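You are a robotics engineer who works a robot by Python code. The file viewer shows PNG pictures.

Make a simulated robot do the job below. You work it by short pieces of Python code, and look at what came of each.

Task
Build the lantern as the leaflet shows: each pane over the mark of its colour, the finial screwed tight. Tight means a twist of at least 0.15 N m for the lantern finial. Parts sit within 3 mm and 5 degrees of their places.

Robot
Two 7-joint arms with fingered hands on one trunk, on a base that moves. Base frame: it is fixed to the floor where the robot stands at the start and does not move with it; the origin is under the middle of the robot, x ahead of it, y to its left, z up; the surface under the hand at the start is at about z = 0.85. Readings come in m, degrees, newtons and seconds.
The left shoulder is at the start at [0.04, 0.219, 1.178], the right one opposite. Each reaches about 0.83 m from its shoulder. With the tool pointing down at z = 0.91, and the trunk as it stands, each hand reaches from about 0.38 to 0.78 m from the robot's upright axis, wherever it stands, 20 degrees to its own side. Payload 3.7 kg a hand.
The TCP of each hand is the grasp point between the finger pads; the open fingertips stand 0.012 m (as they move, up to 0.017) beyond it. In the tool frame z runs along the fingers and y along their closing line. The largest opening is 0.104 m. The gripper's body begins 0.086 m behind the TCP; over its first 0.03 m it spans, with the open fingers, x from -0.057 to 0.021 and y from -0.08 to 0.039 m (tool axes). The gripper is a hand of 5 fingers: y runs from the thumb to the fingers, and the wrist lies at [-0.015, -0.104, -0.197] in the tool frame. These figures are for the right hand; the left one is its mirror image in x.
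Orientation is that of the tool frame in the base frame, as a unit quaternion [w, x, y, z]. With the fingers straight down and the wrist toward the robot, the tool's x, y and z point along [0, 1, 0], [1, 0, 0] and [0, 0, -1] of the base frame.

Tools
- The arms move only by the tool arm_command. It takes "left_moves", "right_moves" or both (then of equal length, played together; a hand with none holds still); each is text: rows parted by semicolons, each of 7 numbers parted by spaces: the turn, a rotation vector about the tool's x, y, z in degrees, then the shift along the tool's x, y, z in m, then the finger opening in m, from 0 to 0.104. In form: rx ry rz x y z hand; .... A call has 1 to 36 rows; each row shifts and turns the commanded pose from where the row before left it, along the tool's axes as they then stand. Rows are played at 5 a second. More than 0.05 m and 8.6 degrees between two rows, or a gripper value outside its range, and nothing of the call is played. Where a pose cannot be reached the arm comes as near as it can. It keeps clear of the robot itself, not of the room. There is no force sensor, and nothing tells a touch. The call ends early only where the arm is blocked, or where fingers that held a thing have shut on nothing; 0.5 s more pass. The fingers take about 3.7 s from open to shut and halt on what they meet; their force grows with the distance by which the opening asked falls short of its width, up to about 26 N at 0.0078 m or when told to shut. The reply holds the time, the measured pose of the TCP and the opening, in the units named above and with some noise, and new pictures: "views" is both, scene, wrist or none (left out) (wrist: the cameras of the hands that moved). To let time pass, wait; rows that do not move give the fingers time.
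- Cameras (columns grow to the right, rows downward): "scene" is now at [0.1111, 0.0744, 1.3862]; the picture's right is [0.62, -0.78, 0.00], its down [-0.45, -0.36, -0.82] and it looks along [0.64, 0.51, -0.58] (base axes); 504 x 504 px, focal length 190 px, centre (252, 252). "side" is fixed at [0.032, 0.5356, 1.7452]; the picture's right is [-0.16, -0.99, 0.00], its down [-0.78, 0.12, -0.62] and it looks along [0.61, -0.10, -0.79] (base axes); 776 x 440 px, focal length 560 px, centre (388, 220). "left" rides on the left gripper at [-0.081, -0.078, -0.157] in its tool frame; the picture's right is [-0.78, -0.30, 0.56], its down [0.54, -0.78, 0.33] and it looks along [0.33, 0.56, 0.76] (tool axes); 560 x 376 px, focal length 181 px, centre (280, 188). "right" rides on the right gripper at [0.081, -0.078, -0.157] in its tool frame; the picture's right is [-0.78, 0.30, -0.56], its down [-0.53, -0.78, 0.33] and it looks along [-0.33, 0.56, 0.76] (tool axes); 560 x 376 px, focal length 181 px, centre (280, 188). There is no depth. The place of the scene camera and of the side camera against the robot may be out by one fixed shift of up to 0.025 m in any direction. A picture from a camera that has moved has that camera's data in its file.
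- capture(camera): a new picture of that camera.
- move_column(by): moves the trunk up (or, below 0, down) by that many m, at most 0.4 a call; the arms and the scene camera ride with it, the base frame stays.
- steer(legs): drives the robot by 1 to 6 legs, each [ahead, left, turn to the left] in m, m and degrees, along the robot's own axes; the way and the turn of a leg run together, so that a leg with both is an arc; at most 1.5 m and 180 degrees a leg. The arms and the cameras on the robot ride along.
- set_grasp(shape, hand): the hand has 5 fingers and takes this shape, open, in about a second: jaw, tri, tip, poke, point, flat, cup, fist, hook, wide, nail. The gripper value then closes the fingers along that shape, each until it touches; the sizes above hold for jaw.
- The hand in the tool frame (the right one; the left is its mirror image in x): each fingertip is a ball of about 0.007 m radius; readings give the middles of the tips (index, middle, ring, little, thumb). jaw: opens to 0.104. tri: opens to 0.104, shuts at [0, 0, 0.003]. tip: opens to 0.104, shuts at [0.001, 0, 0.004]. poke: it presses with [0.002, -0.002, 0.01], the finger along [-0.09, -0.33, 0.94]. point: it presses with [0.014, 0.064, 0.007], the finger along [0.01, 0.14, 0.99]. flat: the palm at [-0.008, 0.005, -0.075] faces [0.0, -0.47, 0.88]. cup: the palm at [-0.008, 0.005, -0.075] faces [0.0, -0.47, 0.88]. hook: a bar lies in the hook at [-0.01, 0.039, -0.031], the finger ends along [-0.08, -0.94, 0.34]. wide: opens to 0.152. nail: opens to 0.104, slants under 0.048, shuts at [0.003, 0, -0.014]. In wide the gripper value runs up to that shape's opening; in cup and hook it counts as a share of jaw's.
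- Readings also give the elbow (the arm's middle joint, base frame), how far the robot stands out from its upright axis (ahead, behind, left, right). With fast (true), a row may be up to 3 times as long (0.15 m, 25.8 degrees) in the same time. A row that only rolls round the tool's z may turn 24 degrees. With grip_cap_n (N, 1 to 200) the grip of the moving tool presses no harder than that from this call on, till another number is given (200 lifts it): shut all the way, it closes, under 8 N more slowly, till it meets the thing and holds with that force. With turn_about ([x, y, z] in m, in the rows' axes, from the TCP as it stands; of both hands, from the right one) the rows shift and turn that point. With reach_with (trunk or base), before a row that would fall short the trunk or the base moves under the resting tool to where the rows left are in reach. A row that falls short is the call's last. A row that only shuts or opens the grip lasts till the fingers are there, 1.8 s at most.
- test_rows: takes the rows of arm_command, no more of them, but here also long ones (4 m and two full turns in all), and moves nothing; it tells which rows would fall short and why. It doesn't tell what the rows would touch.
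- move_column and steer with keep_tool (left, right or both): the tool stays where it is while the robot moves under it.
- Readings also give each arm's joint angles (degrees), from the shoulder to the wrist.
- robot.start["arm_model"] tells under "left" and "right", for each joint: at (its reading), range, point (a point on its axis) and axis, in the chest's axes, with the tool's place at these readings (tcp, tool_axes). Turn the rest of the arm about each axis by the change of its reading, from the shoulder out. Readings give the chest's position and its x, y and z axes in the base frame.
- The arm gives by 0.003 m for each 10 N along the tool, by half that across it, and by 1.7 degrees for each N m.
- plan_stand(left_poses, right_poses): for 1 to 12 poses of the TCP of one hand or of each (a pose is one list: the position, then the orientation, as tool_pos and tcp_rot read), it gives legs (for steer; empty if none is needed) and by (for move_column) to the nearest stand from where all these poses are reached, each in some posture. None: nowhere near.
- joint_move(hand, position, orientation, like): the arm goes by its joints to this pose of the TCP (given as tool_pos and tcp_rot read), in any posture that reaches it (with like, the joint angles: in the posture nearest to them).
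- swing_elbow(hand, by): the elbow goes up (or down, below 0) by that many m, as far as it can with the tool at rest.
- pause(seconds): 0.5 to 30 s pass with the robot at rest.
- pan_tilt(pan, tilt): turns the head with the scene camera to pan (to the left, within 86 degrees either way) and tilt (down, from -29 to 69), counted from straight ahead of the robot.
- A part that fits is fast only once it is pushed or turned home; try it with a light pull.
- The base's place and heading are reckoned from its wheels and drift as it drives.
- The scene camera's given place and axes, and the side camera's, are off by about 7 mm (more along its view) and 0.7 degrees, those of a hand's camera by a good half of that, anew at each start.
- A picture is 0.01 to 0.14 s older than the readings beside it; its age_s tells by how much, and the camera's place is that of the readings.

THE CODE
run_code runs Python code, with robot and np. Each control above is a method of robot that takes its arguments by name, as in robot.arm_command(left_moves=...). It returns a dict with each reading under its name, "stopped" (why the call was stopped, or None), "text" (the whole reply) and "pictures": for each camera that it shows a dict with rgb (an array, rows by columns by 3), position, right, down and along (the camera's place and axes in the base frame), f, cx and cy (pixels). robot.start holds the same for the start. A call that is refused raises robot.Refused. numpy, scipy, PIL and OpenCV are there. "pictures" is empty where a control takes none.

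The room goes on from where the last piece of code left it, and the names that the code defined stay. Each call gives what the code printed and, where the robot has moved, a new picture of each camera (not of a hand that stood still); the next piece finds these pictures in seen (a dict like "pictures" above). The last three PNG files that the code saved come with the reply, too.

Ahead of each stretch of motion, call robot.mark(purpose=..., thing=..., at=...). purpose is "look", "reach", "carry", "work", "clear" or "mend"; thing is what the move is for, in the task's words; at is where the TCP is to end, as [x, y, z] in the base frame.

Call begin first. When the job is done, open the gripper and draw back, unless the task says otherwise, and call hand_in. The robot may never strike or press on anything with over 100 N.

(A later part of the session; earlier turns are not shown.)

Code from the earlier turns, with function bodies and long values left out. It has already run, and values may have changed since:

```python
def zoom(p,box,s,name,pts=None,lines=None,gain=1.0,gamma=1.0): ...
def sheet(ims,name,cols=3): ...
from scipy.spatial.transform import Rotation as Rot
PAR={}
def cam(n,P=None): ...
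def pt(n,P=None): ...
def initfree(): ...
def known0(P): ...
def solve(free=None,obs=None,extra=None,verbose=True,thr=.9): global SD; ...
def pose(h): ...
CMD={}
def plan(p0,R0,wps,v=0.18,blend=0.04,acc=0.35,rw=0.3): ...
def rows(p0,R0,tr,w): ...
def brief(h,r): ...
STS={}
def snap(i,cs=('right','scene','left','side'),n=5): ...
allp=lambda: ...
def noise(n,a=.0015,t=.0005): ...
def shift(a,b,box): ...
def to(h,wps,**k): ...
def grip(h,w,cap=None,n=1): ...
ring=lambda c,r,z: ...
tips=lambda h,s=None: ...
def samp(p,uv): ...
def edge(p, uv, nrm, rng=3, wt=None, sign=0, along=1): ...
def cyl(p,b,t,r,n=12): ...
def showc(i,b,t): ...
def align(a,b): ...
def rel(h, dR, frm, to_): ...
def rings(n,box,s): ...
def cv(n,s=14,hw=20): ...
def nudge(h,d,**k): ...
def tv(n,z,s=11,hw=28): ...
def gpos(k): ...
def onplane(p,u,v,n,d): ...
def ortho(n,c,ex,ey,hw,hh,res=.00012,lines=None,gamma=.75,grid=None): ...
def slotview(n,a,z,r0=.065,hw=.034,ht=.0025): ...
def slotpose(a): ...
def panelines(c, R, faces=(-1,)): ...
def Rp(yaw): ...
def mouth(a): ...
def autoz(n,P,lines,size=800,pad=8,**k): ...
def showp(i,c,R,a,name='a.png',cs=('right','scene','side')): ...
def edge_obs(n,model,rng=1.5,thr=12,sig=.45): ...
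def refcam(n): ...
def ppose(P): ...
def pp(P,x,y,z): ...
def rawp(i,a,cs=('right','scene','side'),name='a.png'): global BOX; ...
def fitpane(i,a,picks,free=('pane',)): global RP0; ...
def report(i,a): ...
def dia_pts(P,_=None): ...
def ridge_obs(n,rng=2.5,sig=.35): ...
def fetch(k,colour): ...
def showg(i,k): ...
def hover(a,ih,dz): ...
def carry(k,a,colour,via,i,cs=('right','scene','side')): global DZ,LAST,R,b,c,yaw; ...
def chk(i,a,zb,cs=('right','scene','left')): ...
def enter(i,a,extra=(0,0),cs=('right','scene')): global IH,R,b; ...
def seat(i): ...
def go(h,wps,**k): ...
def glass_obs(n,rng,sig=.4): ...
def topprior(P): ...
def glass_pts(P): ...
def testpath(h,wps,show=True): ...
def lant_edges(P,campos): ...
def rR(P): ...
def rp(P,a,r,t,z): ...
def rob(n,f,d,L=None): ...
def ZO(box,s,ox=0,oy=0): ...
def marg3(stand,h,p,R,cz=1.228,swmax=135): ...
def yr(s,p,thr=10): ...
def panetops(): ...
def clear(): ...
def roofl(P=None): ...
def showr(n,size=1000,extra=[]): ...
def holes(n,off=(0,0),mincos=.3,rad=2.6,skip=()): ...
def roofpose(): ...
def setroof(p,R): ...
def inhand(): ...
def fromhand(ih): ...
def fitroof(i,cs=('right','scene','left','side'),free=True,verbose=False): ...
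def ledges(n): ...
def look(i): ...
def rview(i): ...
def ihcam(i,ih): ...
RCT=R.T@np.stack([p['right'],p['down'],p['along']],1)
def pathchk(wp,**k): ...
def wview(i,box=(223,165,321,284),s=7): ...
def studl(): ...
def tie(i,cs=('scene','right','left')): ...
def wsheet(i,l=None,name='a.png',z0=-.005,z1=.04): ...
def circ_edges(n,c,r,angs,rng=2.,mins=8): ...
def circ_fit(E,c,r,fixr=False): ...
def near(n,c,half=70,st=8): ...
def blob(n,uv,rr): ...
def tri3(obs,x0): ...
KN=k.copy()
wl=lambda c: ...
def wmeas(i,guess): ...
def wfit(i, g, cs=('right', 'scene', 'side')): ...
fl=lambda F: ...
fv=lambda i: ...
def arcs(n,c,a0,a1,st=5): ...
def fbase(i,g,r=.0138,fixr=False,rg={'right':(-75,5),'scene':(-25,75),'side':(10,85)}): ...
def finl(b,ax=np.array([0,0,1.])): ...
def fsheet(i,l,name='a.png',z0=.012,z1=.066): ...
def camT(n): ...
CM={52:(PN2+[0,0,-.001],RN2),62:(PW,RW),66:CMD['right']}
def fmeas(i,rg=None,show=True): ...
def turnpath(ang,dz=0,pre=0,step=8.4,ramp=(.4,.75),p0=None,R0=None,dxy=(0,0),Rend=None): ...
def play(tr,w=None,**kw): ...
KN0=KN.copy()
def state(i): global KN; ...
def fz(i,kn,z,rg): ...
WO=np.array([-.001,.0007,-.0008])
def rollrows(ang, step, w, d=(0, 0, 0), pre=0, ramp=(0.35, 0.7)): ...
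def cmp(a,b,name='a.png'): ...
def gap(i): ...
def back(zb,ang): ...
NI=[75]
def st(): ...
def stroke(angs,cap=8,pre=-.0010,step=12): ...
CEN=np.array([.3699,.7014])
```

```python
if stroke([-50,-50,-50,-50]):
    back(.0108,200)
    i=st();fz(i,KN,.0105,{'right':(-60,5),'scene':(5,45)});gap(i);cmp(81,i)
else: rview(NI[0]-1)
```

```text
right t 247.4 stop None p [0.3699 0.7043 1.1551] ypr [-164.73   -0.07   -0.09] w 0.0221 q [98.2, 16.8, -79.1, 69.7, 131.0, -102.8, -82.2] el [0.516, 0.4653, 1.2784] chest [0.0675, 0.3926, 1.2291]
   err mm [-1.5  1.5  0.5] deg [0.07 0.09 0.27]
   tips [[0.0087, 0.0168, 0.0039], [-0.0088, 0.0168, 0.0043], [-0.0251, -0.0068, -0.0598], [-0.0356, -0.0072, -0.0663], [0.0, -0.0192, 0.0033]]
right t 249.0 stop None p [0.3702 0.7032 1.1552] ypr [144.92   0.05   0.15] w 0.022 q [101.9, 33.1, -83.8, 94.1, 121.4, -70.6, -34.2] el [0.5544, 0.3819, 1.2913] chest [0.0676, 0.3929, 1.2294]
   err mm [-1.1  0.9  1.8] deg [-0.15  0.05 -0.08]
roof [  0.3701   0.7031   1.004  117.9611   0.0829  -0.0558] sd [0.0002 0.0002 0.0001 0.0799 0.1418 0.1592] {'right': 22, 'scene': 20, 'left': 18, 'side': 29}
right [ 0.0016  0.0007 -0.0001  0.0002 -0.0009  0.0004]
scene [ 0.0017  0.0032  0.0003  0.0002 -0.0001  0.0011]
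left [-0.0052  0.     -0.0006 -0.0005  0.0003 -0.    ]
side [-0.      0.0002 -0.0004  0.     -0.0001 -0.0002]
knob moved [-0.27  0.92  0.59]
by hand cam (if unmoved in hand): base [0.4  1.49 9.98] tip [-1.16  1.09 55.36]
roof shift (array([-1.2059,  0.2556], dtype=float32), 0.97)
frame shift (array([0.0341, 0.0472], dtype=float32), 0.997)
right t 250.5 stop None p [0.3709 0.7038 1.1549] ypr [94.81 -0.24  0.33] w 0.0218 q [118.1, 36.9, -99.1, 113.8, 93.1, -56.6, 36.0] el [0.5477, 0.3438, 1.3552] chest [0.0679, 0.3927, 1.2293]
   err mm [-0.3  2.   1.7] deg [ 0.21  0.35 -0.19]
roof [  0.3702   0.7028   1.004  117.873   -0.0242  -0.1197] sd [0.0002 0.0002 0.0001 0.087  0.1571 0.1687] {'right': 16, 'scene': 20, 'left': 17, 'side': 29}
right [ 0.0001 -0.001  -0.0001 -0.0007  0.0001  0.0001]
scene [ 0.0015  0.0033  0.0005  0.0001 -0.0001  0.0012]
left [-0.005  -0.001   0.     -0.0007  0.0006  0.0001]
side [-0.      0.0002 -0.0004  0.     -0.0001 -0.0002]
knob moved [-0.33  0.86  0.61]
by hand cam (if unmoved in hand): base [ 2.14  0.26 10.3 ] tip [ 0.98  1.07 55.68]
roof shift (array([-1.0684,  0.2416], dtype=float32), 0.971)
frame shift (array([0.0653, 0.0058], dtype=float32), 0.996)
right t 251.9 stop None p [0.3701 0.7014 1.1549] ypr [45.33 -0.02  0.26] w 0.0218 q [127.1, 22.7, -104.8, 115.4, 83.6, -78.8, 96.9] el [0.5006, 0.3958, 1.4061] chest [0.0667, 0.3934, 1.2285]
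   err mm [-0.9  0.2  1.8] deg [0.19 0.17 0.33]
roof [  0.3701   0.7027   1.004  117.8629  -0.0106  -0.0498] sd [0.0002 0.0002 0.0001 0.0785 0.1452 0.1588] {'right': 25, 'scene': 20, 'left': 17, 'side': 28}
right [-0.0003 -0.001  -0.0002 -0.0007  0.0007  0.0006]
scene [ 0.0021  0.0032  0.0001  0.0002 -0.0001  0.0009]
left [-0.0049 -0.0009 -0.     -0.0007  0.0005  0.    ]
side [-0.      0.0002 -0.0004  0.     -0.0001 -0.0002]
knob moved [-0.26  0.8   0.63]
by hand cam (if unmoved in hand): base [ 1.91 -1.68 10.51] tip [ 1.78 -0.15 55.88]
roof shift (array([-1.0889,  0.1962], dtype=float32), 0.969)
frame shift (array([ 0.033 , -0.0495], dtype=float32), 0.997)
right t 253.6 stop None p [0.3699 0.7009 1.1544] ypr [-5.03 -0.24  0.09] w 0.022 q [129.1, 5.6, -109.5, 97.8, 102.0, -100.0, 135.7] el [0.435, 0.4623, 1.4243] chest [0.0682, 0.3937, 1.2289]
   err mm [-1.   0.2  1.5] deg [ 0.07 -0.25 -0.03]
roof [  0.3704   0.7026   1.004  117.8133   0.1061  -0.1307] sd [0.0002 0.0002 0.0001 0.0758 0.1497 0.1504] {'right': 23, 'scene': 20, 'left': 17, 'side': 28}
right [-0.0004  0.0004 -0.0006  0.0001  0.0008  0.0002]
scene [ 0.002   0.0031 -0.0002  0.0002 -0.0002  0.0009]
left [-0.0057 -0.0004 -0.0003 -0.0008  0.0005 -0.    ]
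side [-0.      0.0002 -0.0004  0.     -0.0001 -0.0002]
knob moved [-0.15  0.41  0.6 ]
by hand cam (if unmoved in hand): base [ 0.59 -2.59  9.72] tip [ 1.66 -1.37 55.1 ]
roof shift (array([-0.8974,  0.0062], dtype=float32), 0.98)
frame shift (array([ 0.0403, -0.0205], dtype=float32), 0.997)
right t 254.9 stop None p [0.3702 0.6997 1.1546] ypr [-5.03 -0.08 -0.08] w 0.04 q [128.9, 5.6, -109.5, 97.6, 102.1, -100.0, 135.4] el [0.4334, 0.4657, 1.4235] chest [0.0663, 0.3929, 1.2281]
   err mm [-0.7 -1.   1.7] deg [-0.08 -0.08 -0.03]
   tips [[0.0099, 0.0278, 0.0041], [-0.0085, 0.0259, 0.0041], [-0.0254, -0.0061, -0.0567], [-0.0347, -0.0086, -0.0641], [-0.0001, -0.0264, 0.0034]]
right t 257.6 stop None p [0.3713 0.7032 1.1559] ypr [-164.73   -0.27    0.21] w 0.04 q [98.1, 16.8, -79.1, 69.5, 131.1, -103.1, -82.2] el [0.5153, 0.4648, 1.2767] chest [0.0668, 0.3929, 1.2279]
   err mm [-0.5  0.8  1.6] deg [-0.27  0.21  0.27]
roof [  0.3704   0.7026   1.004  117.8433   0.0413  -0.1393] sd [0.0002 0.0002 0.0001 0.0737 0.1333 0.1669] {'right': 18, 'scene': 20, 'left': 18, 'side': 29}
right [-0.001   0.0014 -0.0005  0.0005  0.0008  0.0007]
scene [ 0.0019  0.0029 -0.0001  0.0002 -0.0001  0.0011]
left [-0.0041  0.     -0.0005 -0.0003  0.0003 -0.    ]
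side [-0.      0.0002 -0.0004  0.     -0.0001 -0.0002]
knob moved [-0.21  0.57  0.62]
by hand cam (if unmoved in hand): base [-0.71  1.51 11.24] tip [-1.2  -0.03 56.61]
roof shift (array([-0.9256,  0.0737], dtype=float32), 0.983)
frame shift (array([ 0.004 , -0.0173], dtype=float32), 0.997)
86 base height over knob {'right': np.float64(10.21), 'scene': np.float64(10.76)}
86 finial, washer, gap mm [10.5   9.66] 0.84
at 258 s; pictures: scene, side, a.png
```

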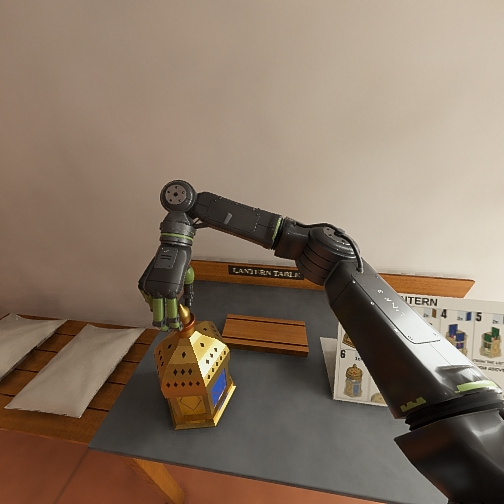

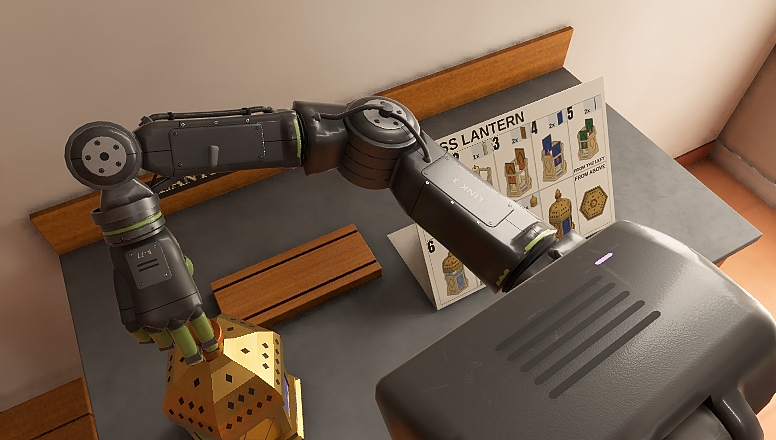

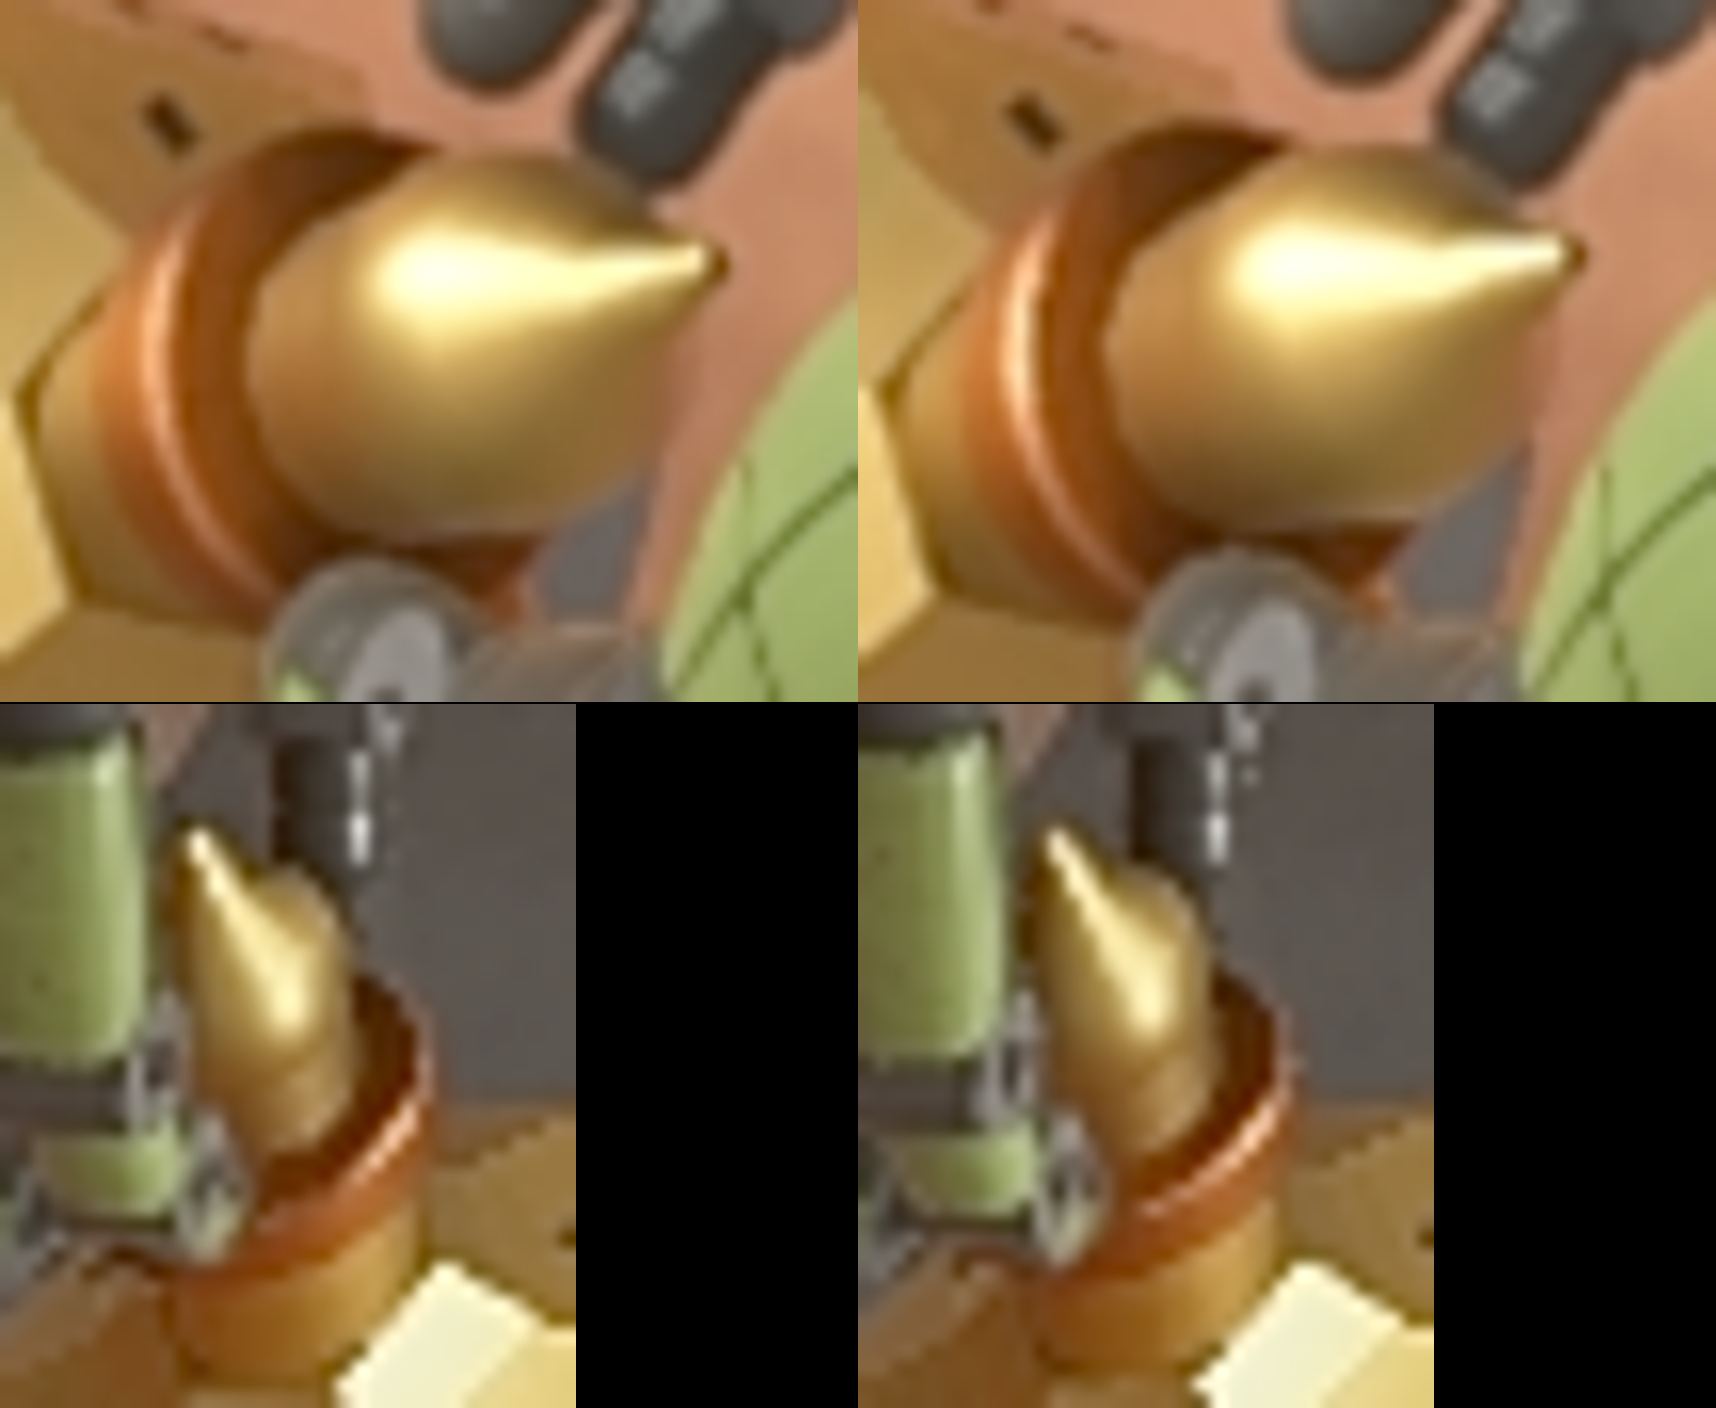

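```python
for i in (65,66,67,68,71,73,75,76,78,79,80,82,83,84,85):
    f=np.array(STS[i]['right_fingertips'])*1000;print(i,f[0],f[1],f[4],'dx',round((f[0,0]+f[1,0])/2-f[4,0],2))
def camyaw(i):
    t,Rc=camT('right%d'%i);R=Rc@RCT.T;return np.degrees(Rot.from_matrix(R@CM[i][1].T).as_rotvec()).round(2)
for i in range(68,87): print(i,camyaw(i))
sheet([zoom(cam('right%d'%i),(245,175,325,270),6,None,gamma=.7) for i in (71,76,80,85,82,83,84,86)],'a.png',4)
```

```text
65 [ 9.3 17.   4.6] [-8.7 17.3  4.2] [ -0.5 -19.3   2. ] dx 0.8
66 [ 9.3 17.   4.6] [-8.7 17.3  4.2] [  1.1 -18.2   2.9] dx -0.8
67 [ 9.5 16.1  3.6] [-9.3 18.3  2.3] [  0.8 -18.7   2.6] dx -0.7
68 [ 9.5 16.1  3.6] [-8.9 17.5  3.5] [  0.8 -18.7   2.6] dx -0.5
71 [ 7.3 17.4  4.4] [-9.3 15.9  3. ] [  0.1 -18.7   3.2] dx -1.1
73 [ 8.4 14.5  3.8] [-8.7 15.8  4.7] [ -0.2 -19.9   3.8] dx 0.05
75 [ 9.1 17.3  4.3] [-8.1 15.8  3.6] [ -1.2 -20.1   2.7] dx 1.7
76 [ 9.1 17.3  4.3] [-8.1 15.8  3.6] [ -0.4 -19.1   2.5] dx 0.9
78 [ 9.3 16.   4.4] [-7.7 16.2  3.8] [  0.2 -20.1   3.4] dx 0.6
79 [ 9.8 15.8  5. ] [-7.7 16.2  3.8] [  0.5 -20.1   3.4] dx 0.55
80 [ 9.9 15.4  4.5] [-8.8 15.1  3.5] [  0.7 -20.4   3.1] dx -0.15
82 [ 9.7 15.7  3.6] [-8.4 15.6  4.9] [ -1.4 -19.    2. ] dx 2.05
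83 [ 9.2 16.   3.6] [-8.4 15.6  4.9] [  0.  -20.    2.8] dx 0.4
84 [ 7.9 17.4  3.5] [-8.4 15.6  4.9] [  0.  -20.    2.8] dx -0.25
85 [ 8.8 17.3  4.5] [-8.4 15.6  4.9] [ -2.5 -20.3   1.7] dx 2.7
68 [ 0.67 -0.21 -0.12]
69 [ 0.31 -0.02 -0.24]
70 [-0.03  0.1   0.08]
71 [ 0.12  0.08 -0.19]
72 [-0.28 -0.02 -0.18]
73 [ 0.12  0.1  -0.18]
74 [-0.44  0.02 -0.11]
75 [ 0.01  0.66 -0.39]
76 [ 0.57 -0.06  0.06]
77 [-0.1   0.16 -0.2 ]
78 [-0.29  0.5  -0.02]
79 [ 0.2   0.52 -0.05]
80 [ 0.31 -0.2  -0.28]
81 [ 0.06  0.08 -0.08]
82 [-0.36  0.27 -0.18]
83 [ 0.13  0.64 -0.41]
84 [0.41 0.33 0.2 ]
85 [ 0.33 -0.15 -0.3 ]
86 [-0.33  0.15 -0.02]
at 258 s; pictures: a.png
```

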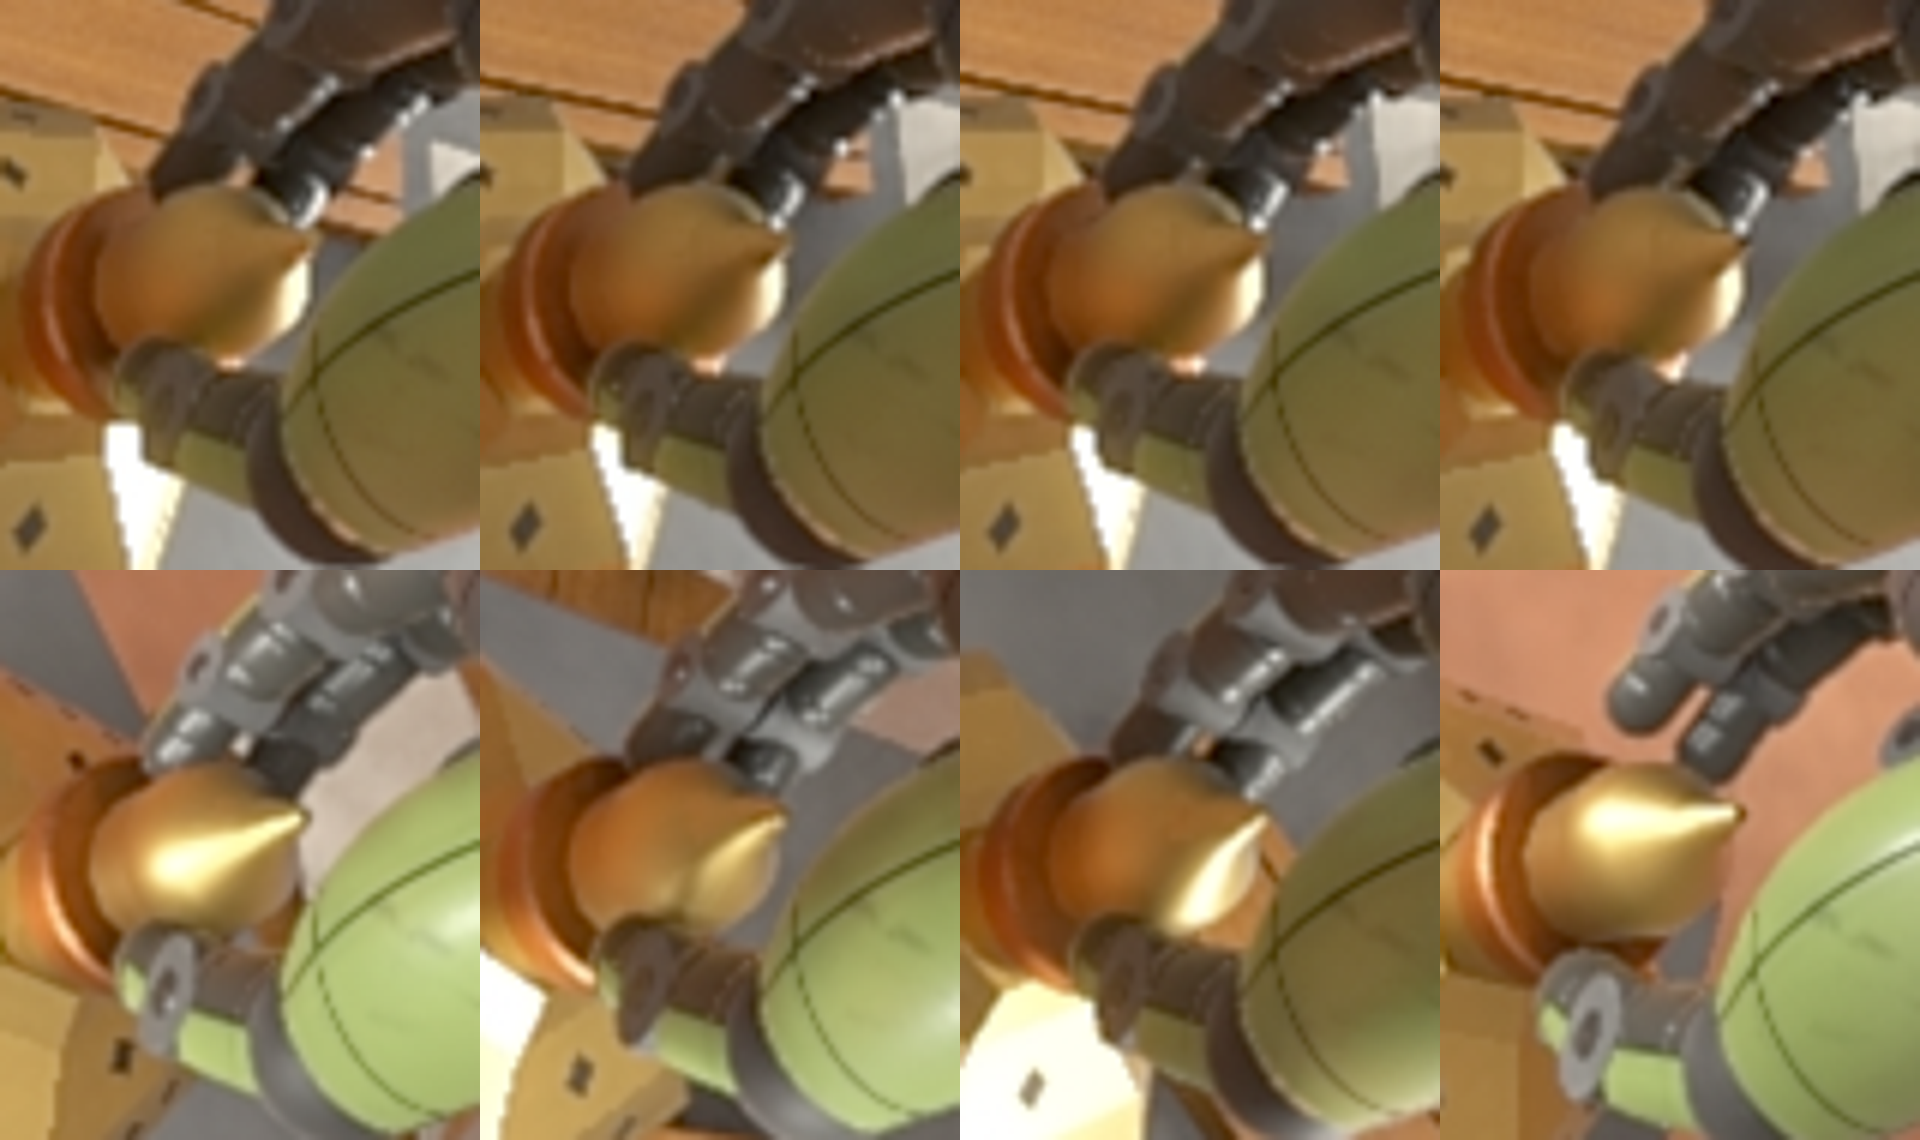

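```python
grip('right',0,cap=20,n=2)
i0=st()
p0,R0=CMD['right'];CMD['right']=(p0+[0,0,-.0035],R0);tr=[(p0+[0,0,-.002],R0),CMD['right']]+rollrows(-20,5,0,ramp=(.6,));CMD['right']=(p0,R0)
play(tr,0)
i=st()
def tq(i):
    f=np.array(STS[i]['right_fingertips'])*1000;print(i,f[0],f[1],f[4],'dx',round((f[0,0]+f[1,0])/2-f[4,0],2),'cam rot err',camyaw(i))
tq(i0);tq(i)
def tsheet(l): sheet([zoom(cam('right%d'%i),(245,175,325,270),7,None,gamma=.7) for i in l],'a.png',3)
tsheet([i0,i])
```

```text
right t 259.3 stop None p [0.3715 0.7042 1.1547] ypr [-164.89   -0.2     0.3 ] w 0.0201 q [98.1, 16.7, -79.2, 69.5, 131.1, -103.0, -82.1] el [0.5153, 0.4648, 1.2767] chest [0.068, 0.3942, 1.2288]
   err mm [-0.3  1.8  0.4] deg [-0.34  0.12  0.11]
   tips [[0.0089, 0.0178, 0.0035], [-0.0083, 0.0161, 0.0043], [-0.0248, -0.0072, -0.0625], [-0.0361, -0.008, -0.0666], [0.0006, -0.0189, 0.0033]]
roof [  0.3704   0.7026   1.004  117.8291   0.0196  -0.1369] sd [0.0002 0.0002 0.0001 0.0733 0.1334 0.1666] {'right': 18, 'scene': 20, 'left': 17, 'side': 29}
right [-0.0008  0.0004 -0.0004  0.      0.0008  0.0006]
scene [ 0.0019  0.003  -0.0001  0.0002 -0.0001  0.001 ]
left [-0.0035 -0.0005 -0.0004 -0.0007  0.0004  0.    ]
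side [-0.      0.0002 -0.0004  0.     -0.0001 -0.0002]
knob moved [-0.2   0.58  0.62]
by hand cam (if unmoved in hand): base [-1.08  1.91 10.01] tip [-1.74  0.55 55.39]
roof shift (array([-0.9285,  0.0774], dtype=float32), 0.984)
frame shift (array([ 0.0129, -0.0149], dtype=float32), 0.997)
right t 261.3 stop None p [0.3722 0.7032 1.1542] ypr [175.54   0.17   0.16] w 0.0188 q [98.8, 23.9, -80.5, 79.1, 129.9, -89.6, -65.2] el [0.5372, 0.4297, 1.2761] chest [0.0677, 0.392, 1.228]
   err mm [0.4 0.8 3.4] deg [-0.17 -0.15  0.54]
roof [  0.3704   0.7031   1.004  117.5056   0.011   -0.1512] sd [0.0002 0.0002 0.0001 0.0742 0.1323 0.1548] {'right': 23, 'scene': 21, 'left': 18, 'side': 29}
right [ 0.0008  0.0004 -0.0005  0.0002 -0.0002  0.0003]
scene [ 0.0017  0.003   0.0001  0.0002 -0.0001  0.0013]
left [-0.004  -0.     -0.0007 -0.001   0.0004 -0.0001]
side [-0.      0.0002 -0.0004  0.     -0.0001 -0.0002]
knob moved [-0.19  1.12  0.6 ]
by hand cam (if unmoved in hand): base [0.03 0.88 8.51] tip [-1.26 -0.41 53.88]
roof shift (array([-1.5359,  0.2123], dtype=float32), 0.965)
frame shift (array([0.0291, 0.0268], dtype=float32), 0.997)
87 [ 8.9 17.8  3.5] [-8.3 16.1  4.3] [  0.6 -18.9   3.3] dx -0.3 cam rot err [-0.56 -0.07 -0.17]
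88 [10.5 15.7  3.2] [-8.  17.1  3.9] [ -3.4 -18.5   2. ] dx 4.65 cam rot err [-0.26 -0.14  0.31]
at 261 s; pictures: scene, right, side, a.png
```

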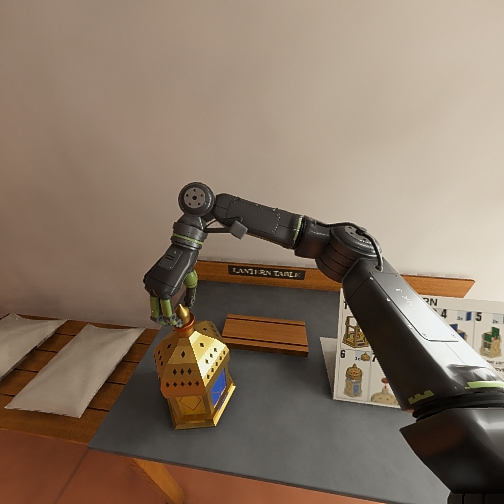

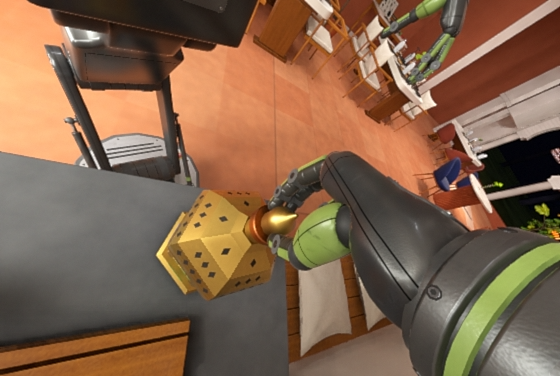

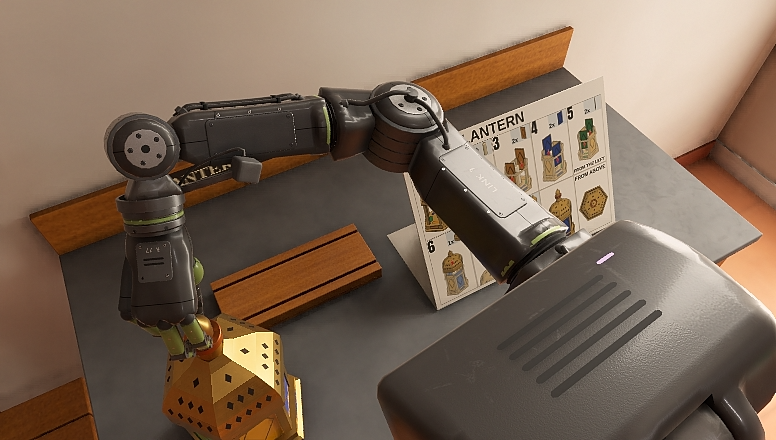

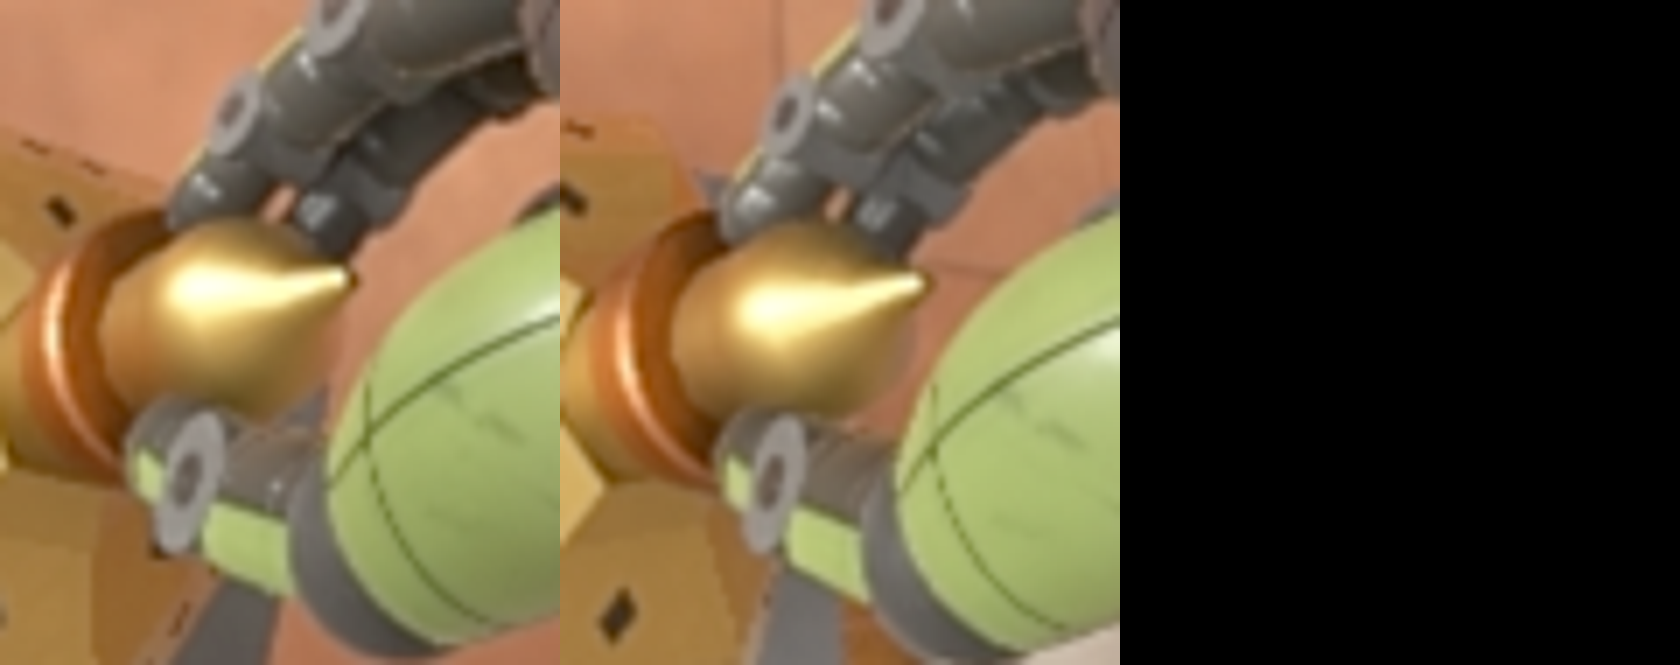

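```python
play(rollrows(-12,4,0,d=(0,0,-.0004),ramp=(.6,)),0)
i1=st();tq(i1);tsheet([i0,i,i1])
```

```text
right t 262.6 stop None p [0.3719 0.7041 1.153 ] ypr [163.65   0.28   0.21] w 0.0181 q [99.3, 27.5, -81.0, 84.6, 127.1, -82.2, -53.8] el [0.5463, 0.4127, 1.2768] chest [0.0687, 0.3927, 1.2269]
   err mm [0.1 1.7 2.6] deg [-0.28 -0.2   0.65]
roof [  0.3706   0.7031   1.004  117.0544   0.0611  -0.093 ] sd [0.0002 0.0002 0.0001 0.0744 0.1378 0.1483] {'right': 26, 'scene': 21, 'left': 18, 'side': 29}
right [ 0.0003  0.0011 -0.0006  0.0003  0.      0.0008]
scene [ 0.0019  0.0031 -0.      0.0002 -0.0001  0.0009]
left [-0.0039 -0.0002 -0.0007 -0.0009  0.0004 -0.    ]
side [-0.      0.0002 -0.0004  0.     -0.0001 -0.0002]
knob moved [0.16 1.01 0.6 ]
by hand cam (if unmoved in hand): base [0.67 2.04 8.02] tip [-0.86  1.25 53.39]
roof shift (array([-1.9318,  0.1091], dtype=float32), 0.954)
frame shift (array([0.0332, 0.0096], dtype=float32), 0.997)
89 [10.5 15.7  3.2] [-8.  17.1  3.9] [ -2.6 -18.    1.5] dx 3.85 cam rot err [-0.55 -0.08  0.33]
at 263 s; pictures: scene, right, side, a.png
```

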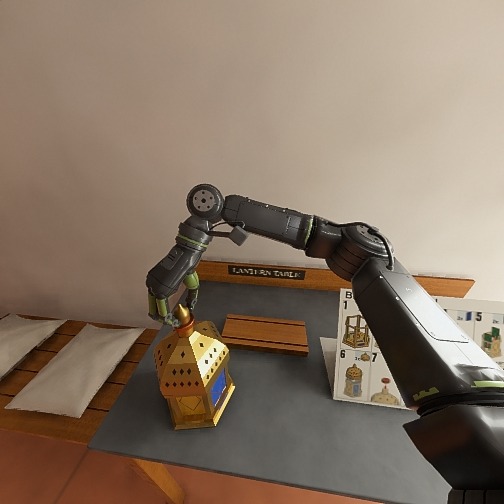

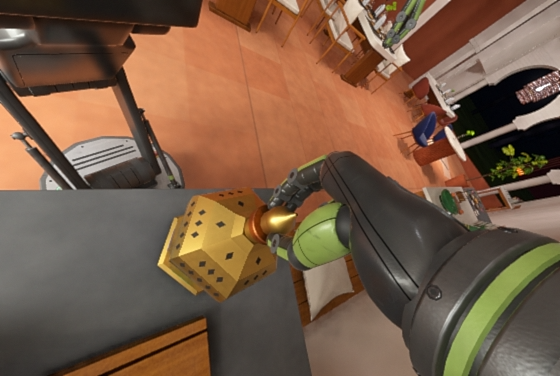

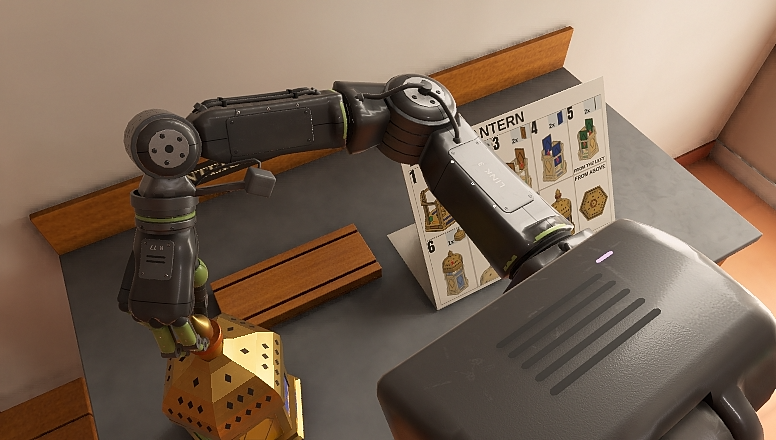

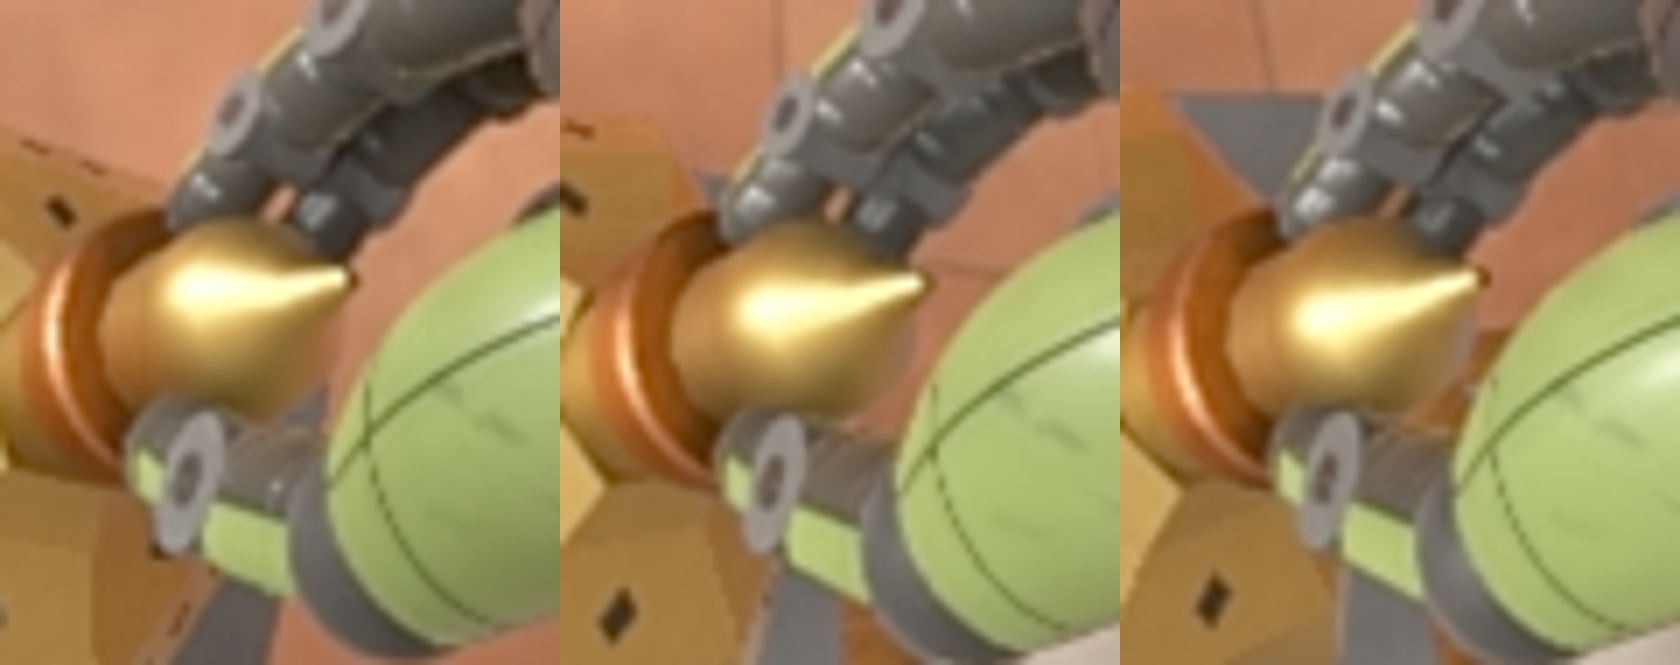

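```python
play(rollrows(-10,2.5,0,d=(-.0003,-.0003,-.001),ramp=(.6,)),0,grip_cap_n=26)
i2=st();tq(i2);tsheet([i,i1,i2])
```

```text
right t 264.1 stop None p [0.372  0.705  1.1527] ypr [153.75   0.44  -0.27] w 0.0171 q [101.2, 30.9, -83.2, 90.0, 124.7, -75.3, -44.2] el [0.5528, 0.3955, 1.2838] chest [0.0685, 0.3933, 1.2279]
   err mm [0.5 2.9 3.3] deg [ 0.04 -0.51  0.76]
roof [  0.3707   0.7031   1.004  117.0795   0.0467  -0.0913] sd [0.0002 0.0002 0.0001 0.0739 0.1371 0.1489] {'right': 23, 'scene': 21, 'left': 18, 'side': 29}
right [-0.0007  0.0001 -0.0003 -0.0001  0.0004  0.0004]
scene [ 0.0019  0.0032  0.0002  0.0002 -0.0001  0.0011]
left [-0.0043 -0.0002 -0.0009 -0.0008  0.0003 -0.0001]
side [-0.      0.0002 -0.0004  0.     -0.0001 -0.0002]
knob moved [0.17 1.01 0.61]
by hand cam (if unmoved in hand): base [1.56 2.75 7.57] tip [-0.4   1.97 52.92]
roof shift (array([-1.8856,  0.0909], dtype=float32), 0.955)
frame shift (array([0.0375, 0.0236], dtype=float32), 0.997)
90 [ 8.7 15.   3.9] [-8.5 15.   3.4] [ -1.5 -17.3   2.3] dx 1.6 cam rot err [-0.23 -0.4   0.53]
at 264 s; pictures: scene, right, side, a.png
```

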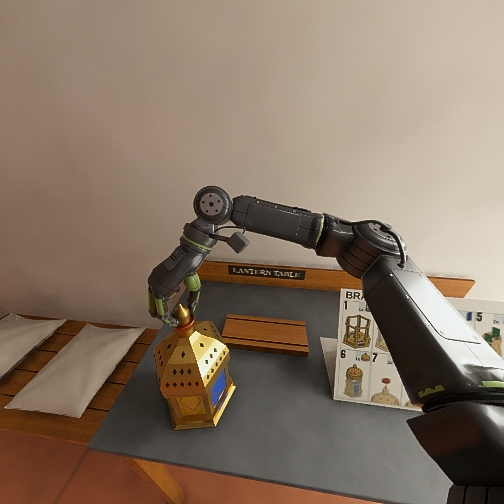

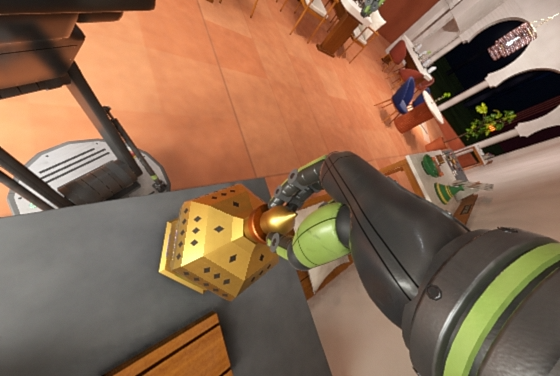

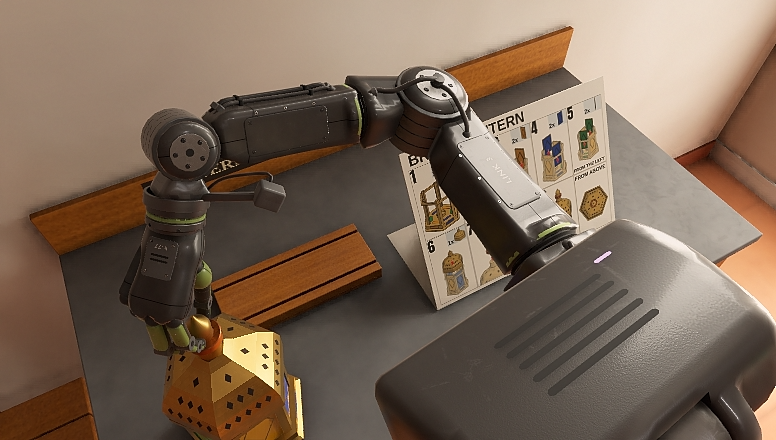

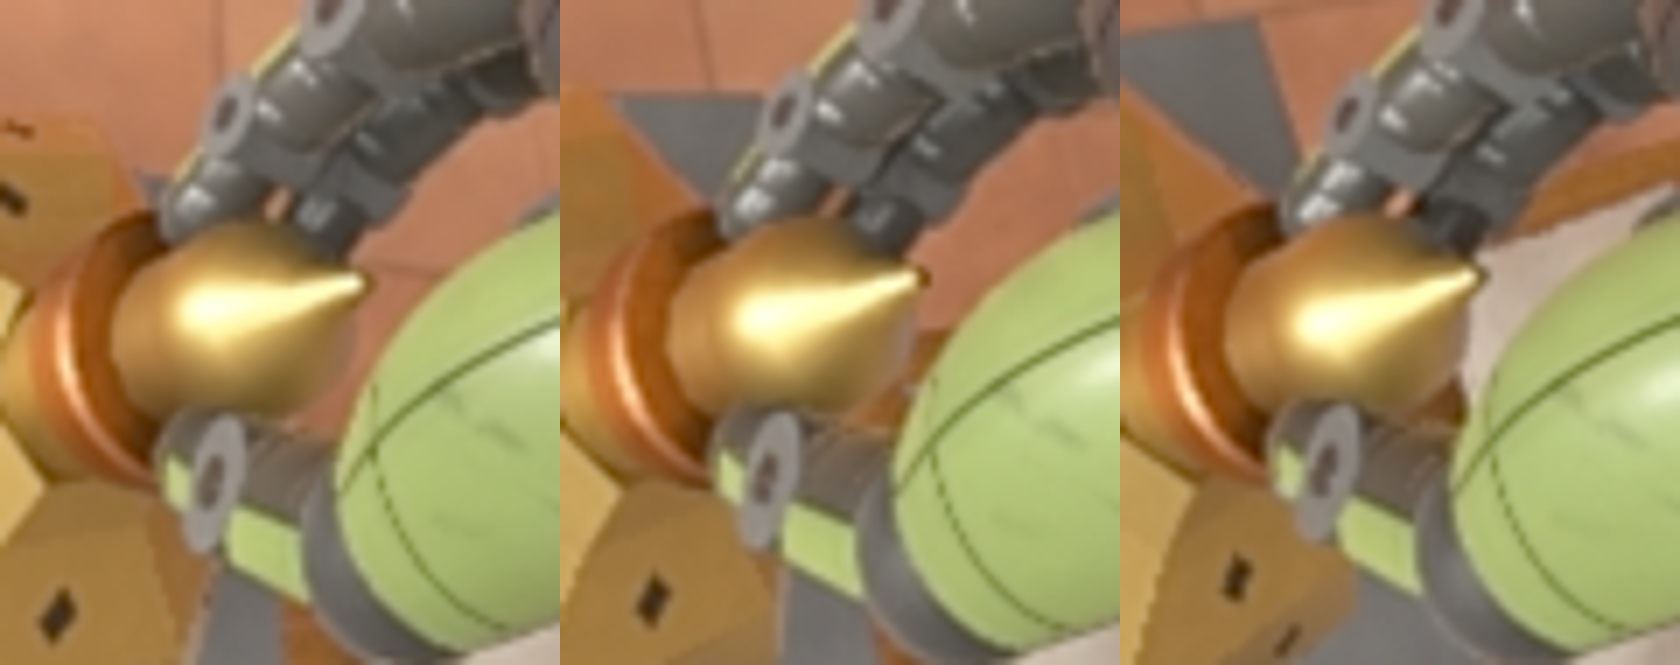

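```python
p0,R0=CMD['right']
PE=np.array([.46,.57,1.25])
robot.mark(purpose='clear',thing='finial',at=[float(x) for x in PE])
play([(p0+[0,0,z],R0) for z in (.0004,.001,.0018,.0028,.004,.0055)],.05)
i3=st();tq(i2);tq(i3)
print('spring-back deg',np.degrees(Rot.from_matrix(camT('right%d'%i3)[1]@camT('right%d'%i2)[1].T).as_rotvec()))
fz(i3,KN,.010,{'right':(-60,5),'scene':(-20,45)});gap(i3)
fsheet(i3,finl(KN+[0,0,.0102]),z0=.002,z1=.06)
```

```text
right t 266.3 stop None p [0.3703 0.703  1.1567] ypr [153.18   0.22  -0.14] w 0.0504 q [101.4, 31.1, -83.0, 90.3, 124.9, -75.3, -43.4] el [0.5492, 0.3951, 1.2884] chest [0.0682, 0.3935, 1.2275]
   err mm [-1.2  0.9  1.8] deg [ 0.02 -0.26  0.18]
roof [  0.3707   0.7031   1.004  117.104    0.0959  -0.1041] sd [0.0002 0.0002 0.0001 0.0761 0.1418 0.1549] {'right': 22, 'scene': 21, 'left': 18, 'side': 28}
right [-0.0012  0.0002 -0.0003 -0.      0.0005  0.0002]
scene [ 0.0015  0.003   0.0001  0.0002 -0.0001  0.0013]
left [-0.0045 -0.0001 -0.001  -0.0007  0.0003 -0.0001]
side [-0.      0.0002 -0.0004  0.     -0.0001 -0.0002]
knob moved [0.16 0.98 0.62]
by hand cam (if unmoved in hand): base [ 0.23  0.62 11.21] tip [-1.52 -0.12 56.57]
roof shift (array([-1.8854,  0.0853], dtype=float32), 0.953)
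frame shift (array([0.0232, 0.0118], dtype=float32), 0.997)
90 [ 8.7 15.   3.9] [-8.5 15.   3.4] [ -1.5 -17.3   2.3] dx 1.6 cam rot err [-0.23 -0.4   0.53]
91 [ 8.8 31.8  3.6] [-9.5 32.4  4. ] [  0.1 -32.9   3.2] dx -0.45 cam rot err [-0.25 -0.11 -0.  ]
spring-back deg [-0.0257  0.288  -0.5314]
91 base height over knob {'right': np.float64(10.76), 'scene': np.float64(10.57)}
91 finial, washer, gap mm [10.66  9.35] 1.31
right91 (249, 198, 306, 247) 11.0
scene91 (167, 297, 197, 334) 17.0
side91 (175, 305, 223, 356) 12.5
right91 (249, 198, 306, 247) 11.0
scene91 (167, 297, 197, 334) 17.0
side91 (175, 305, 223, 356) 12.5
at 266 s; pictures: scene, right, side, a.png
```

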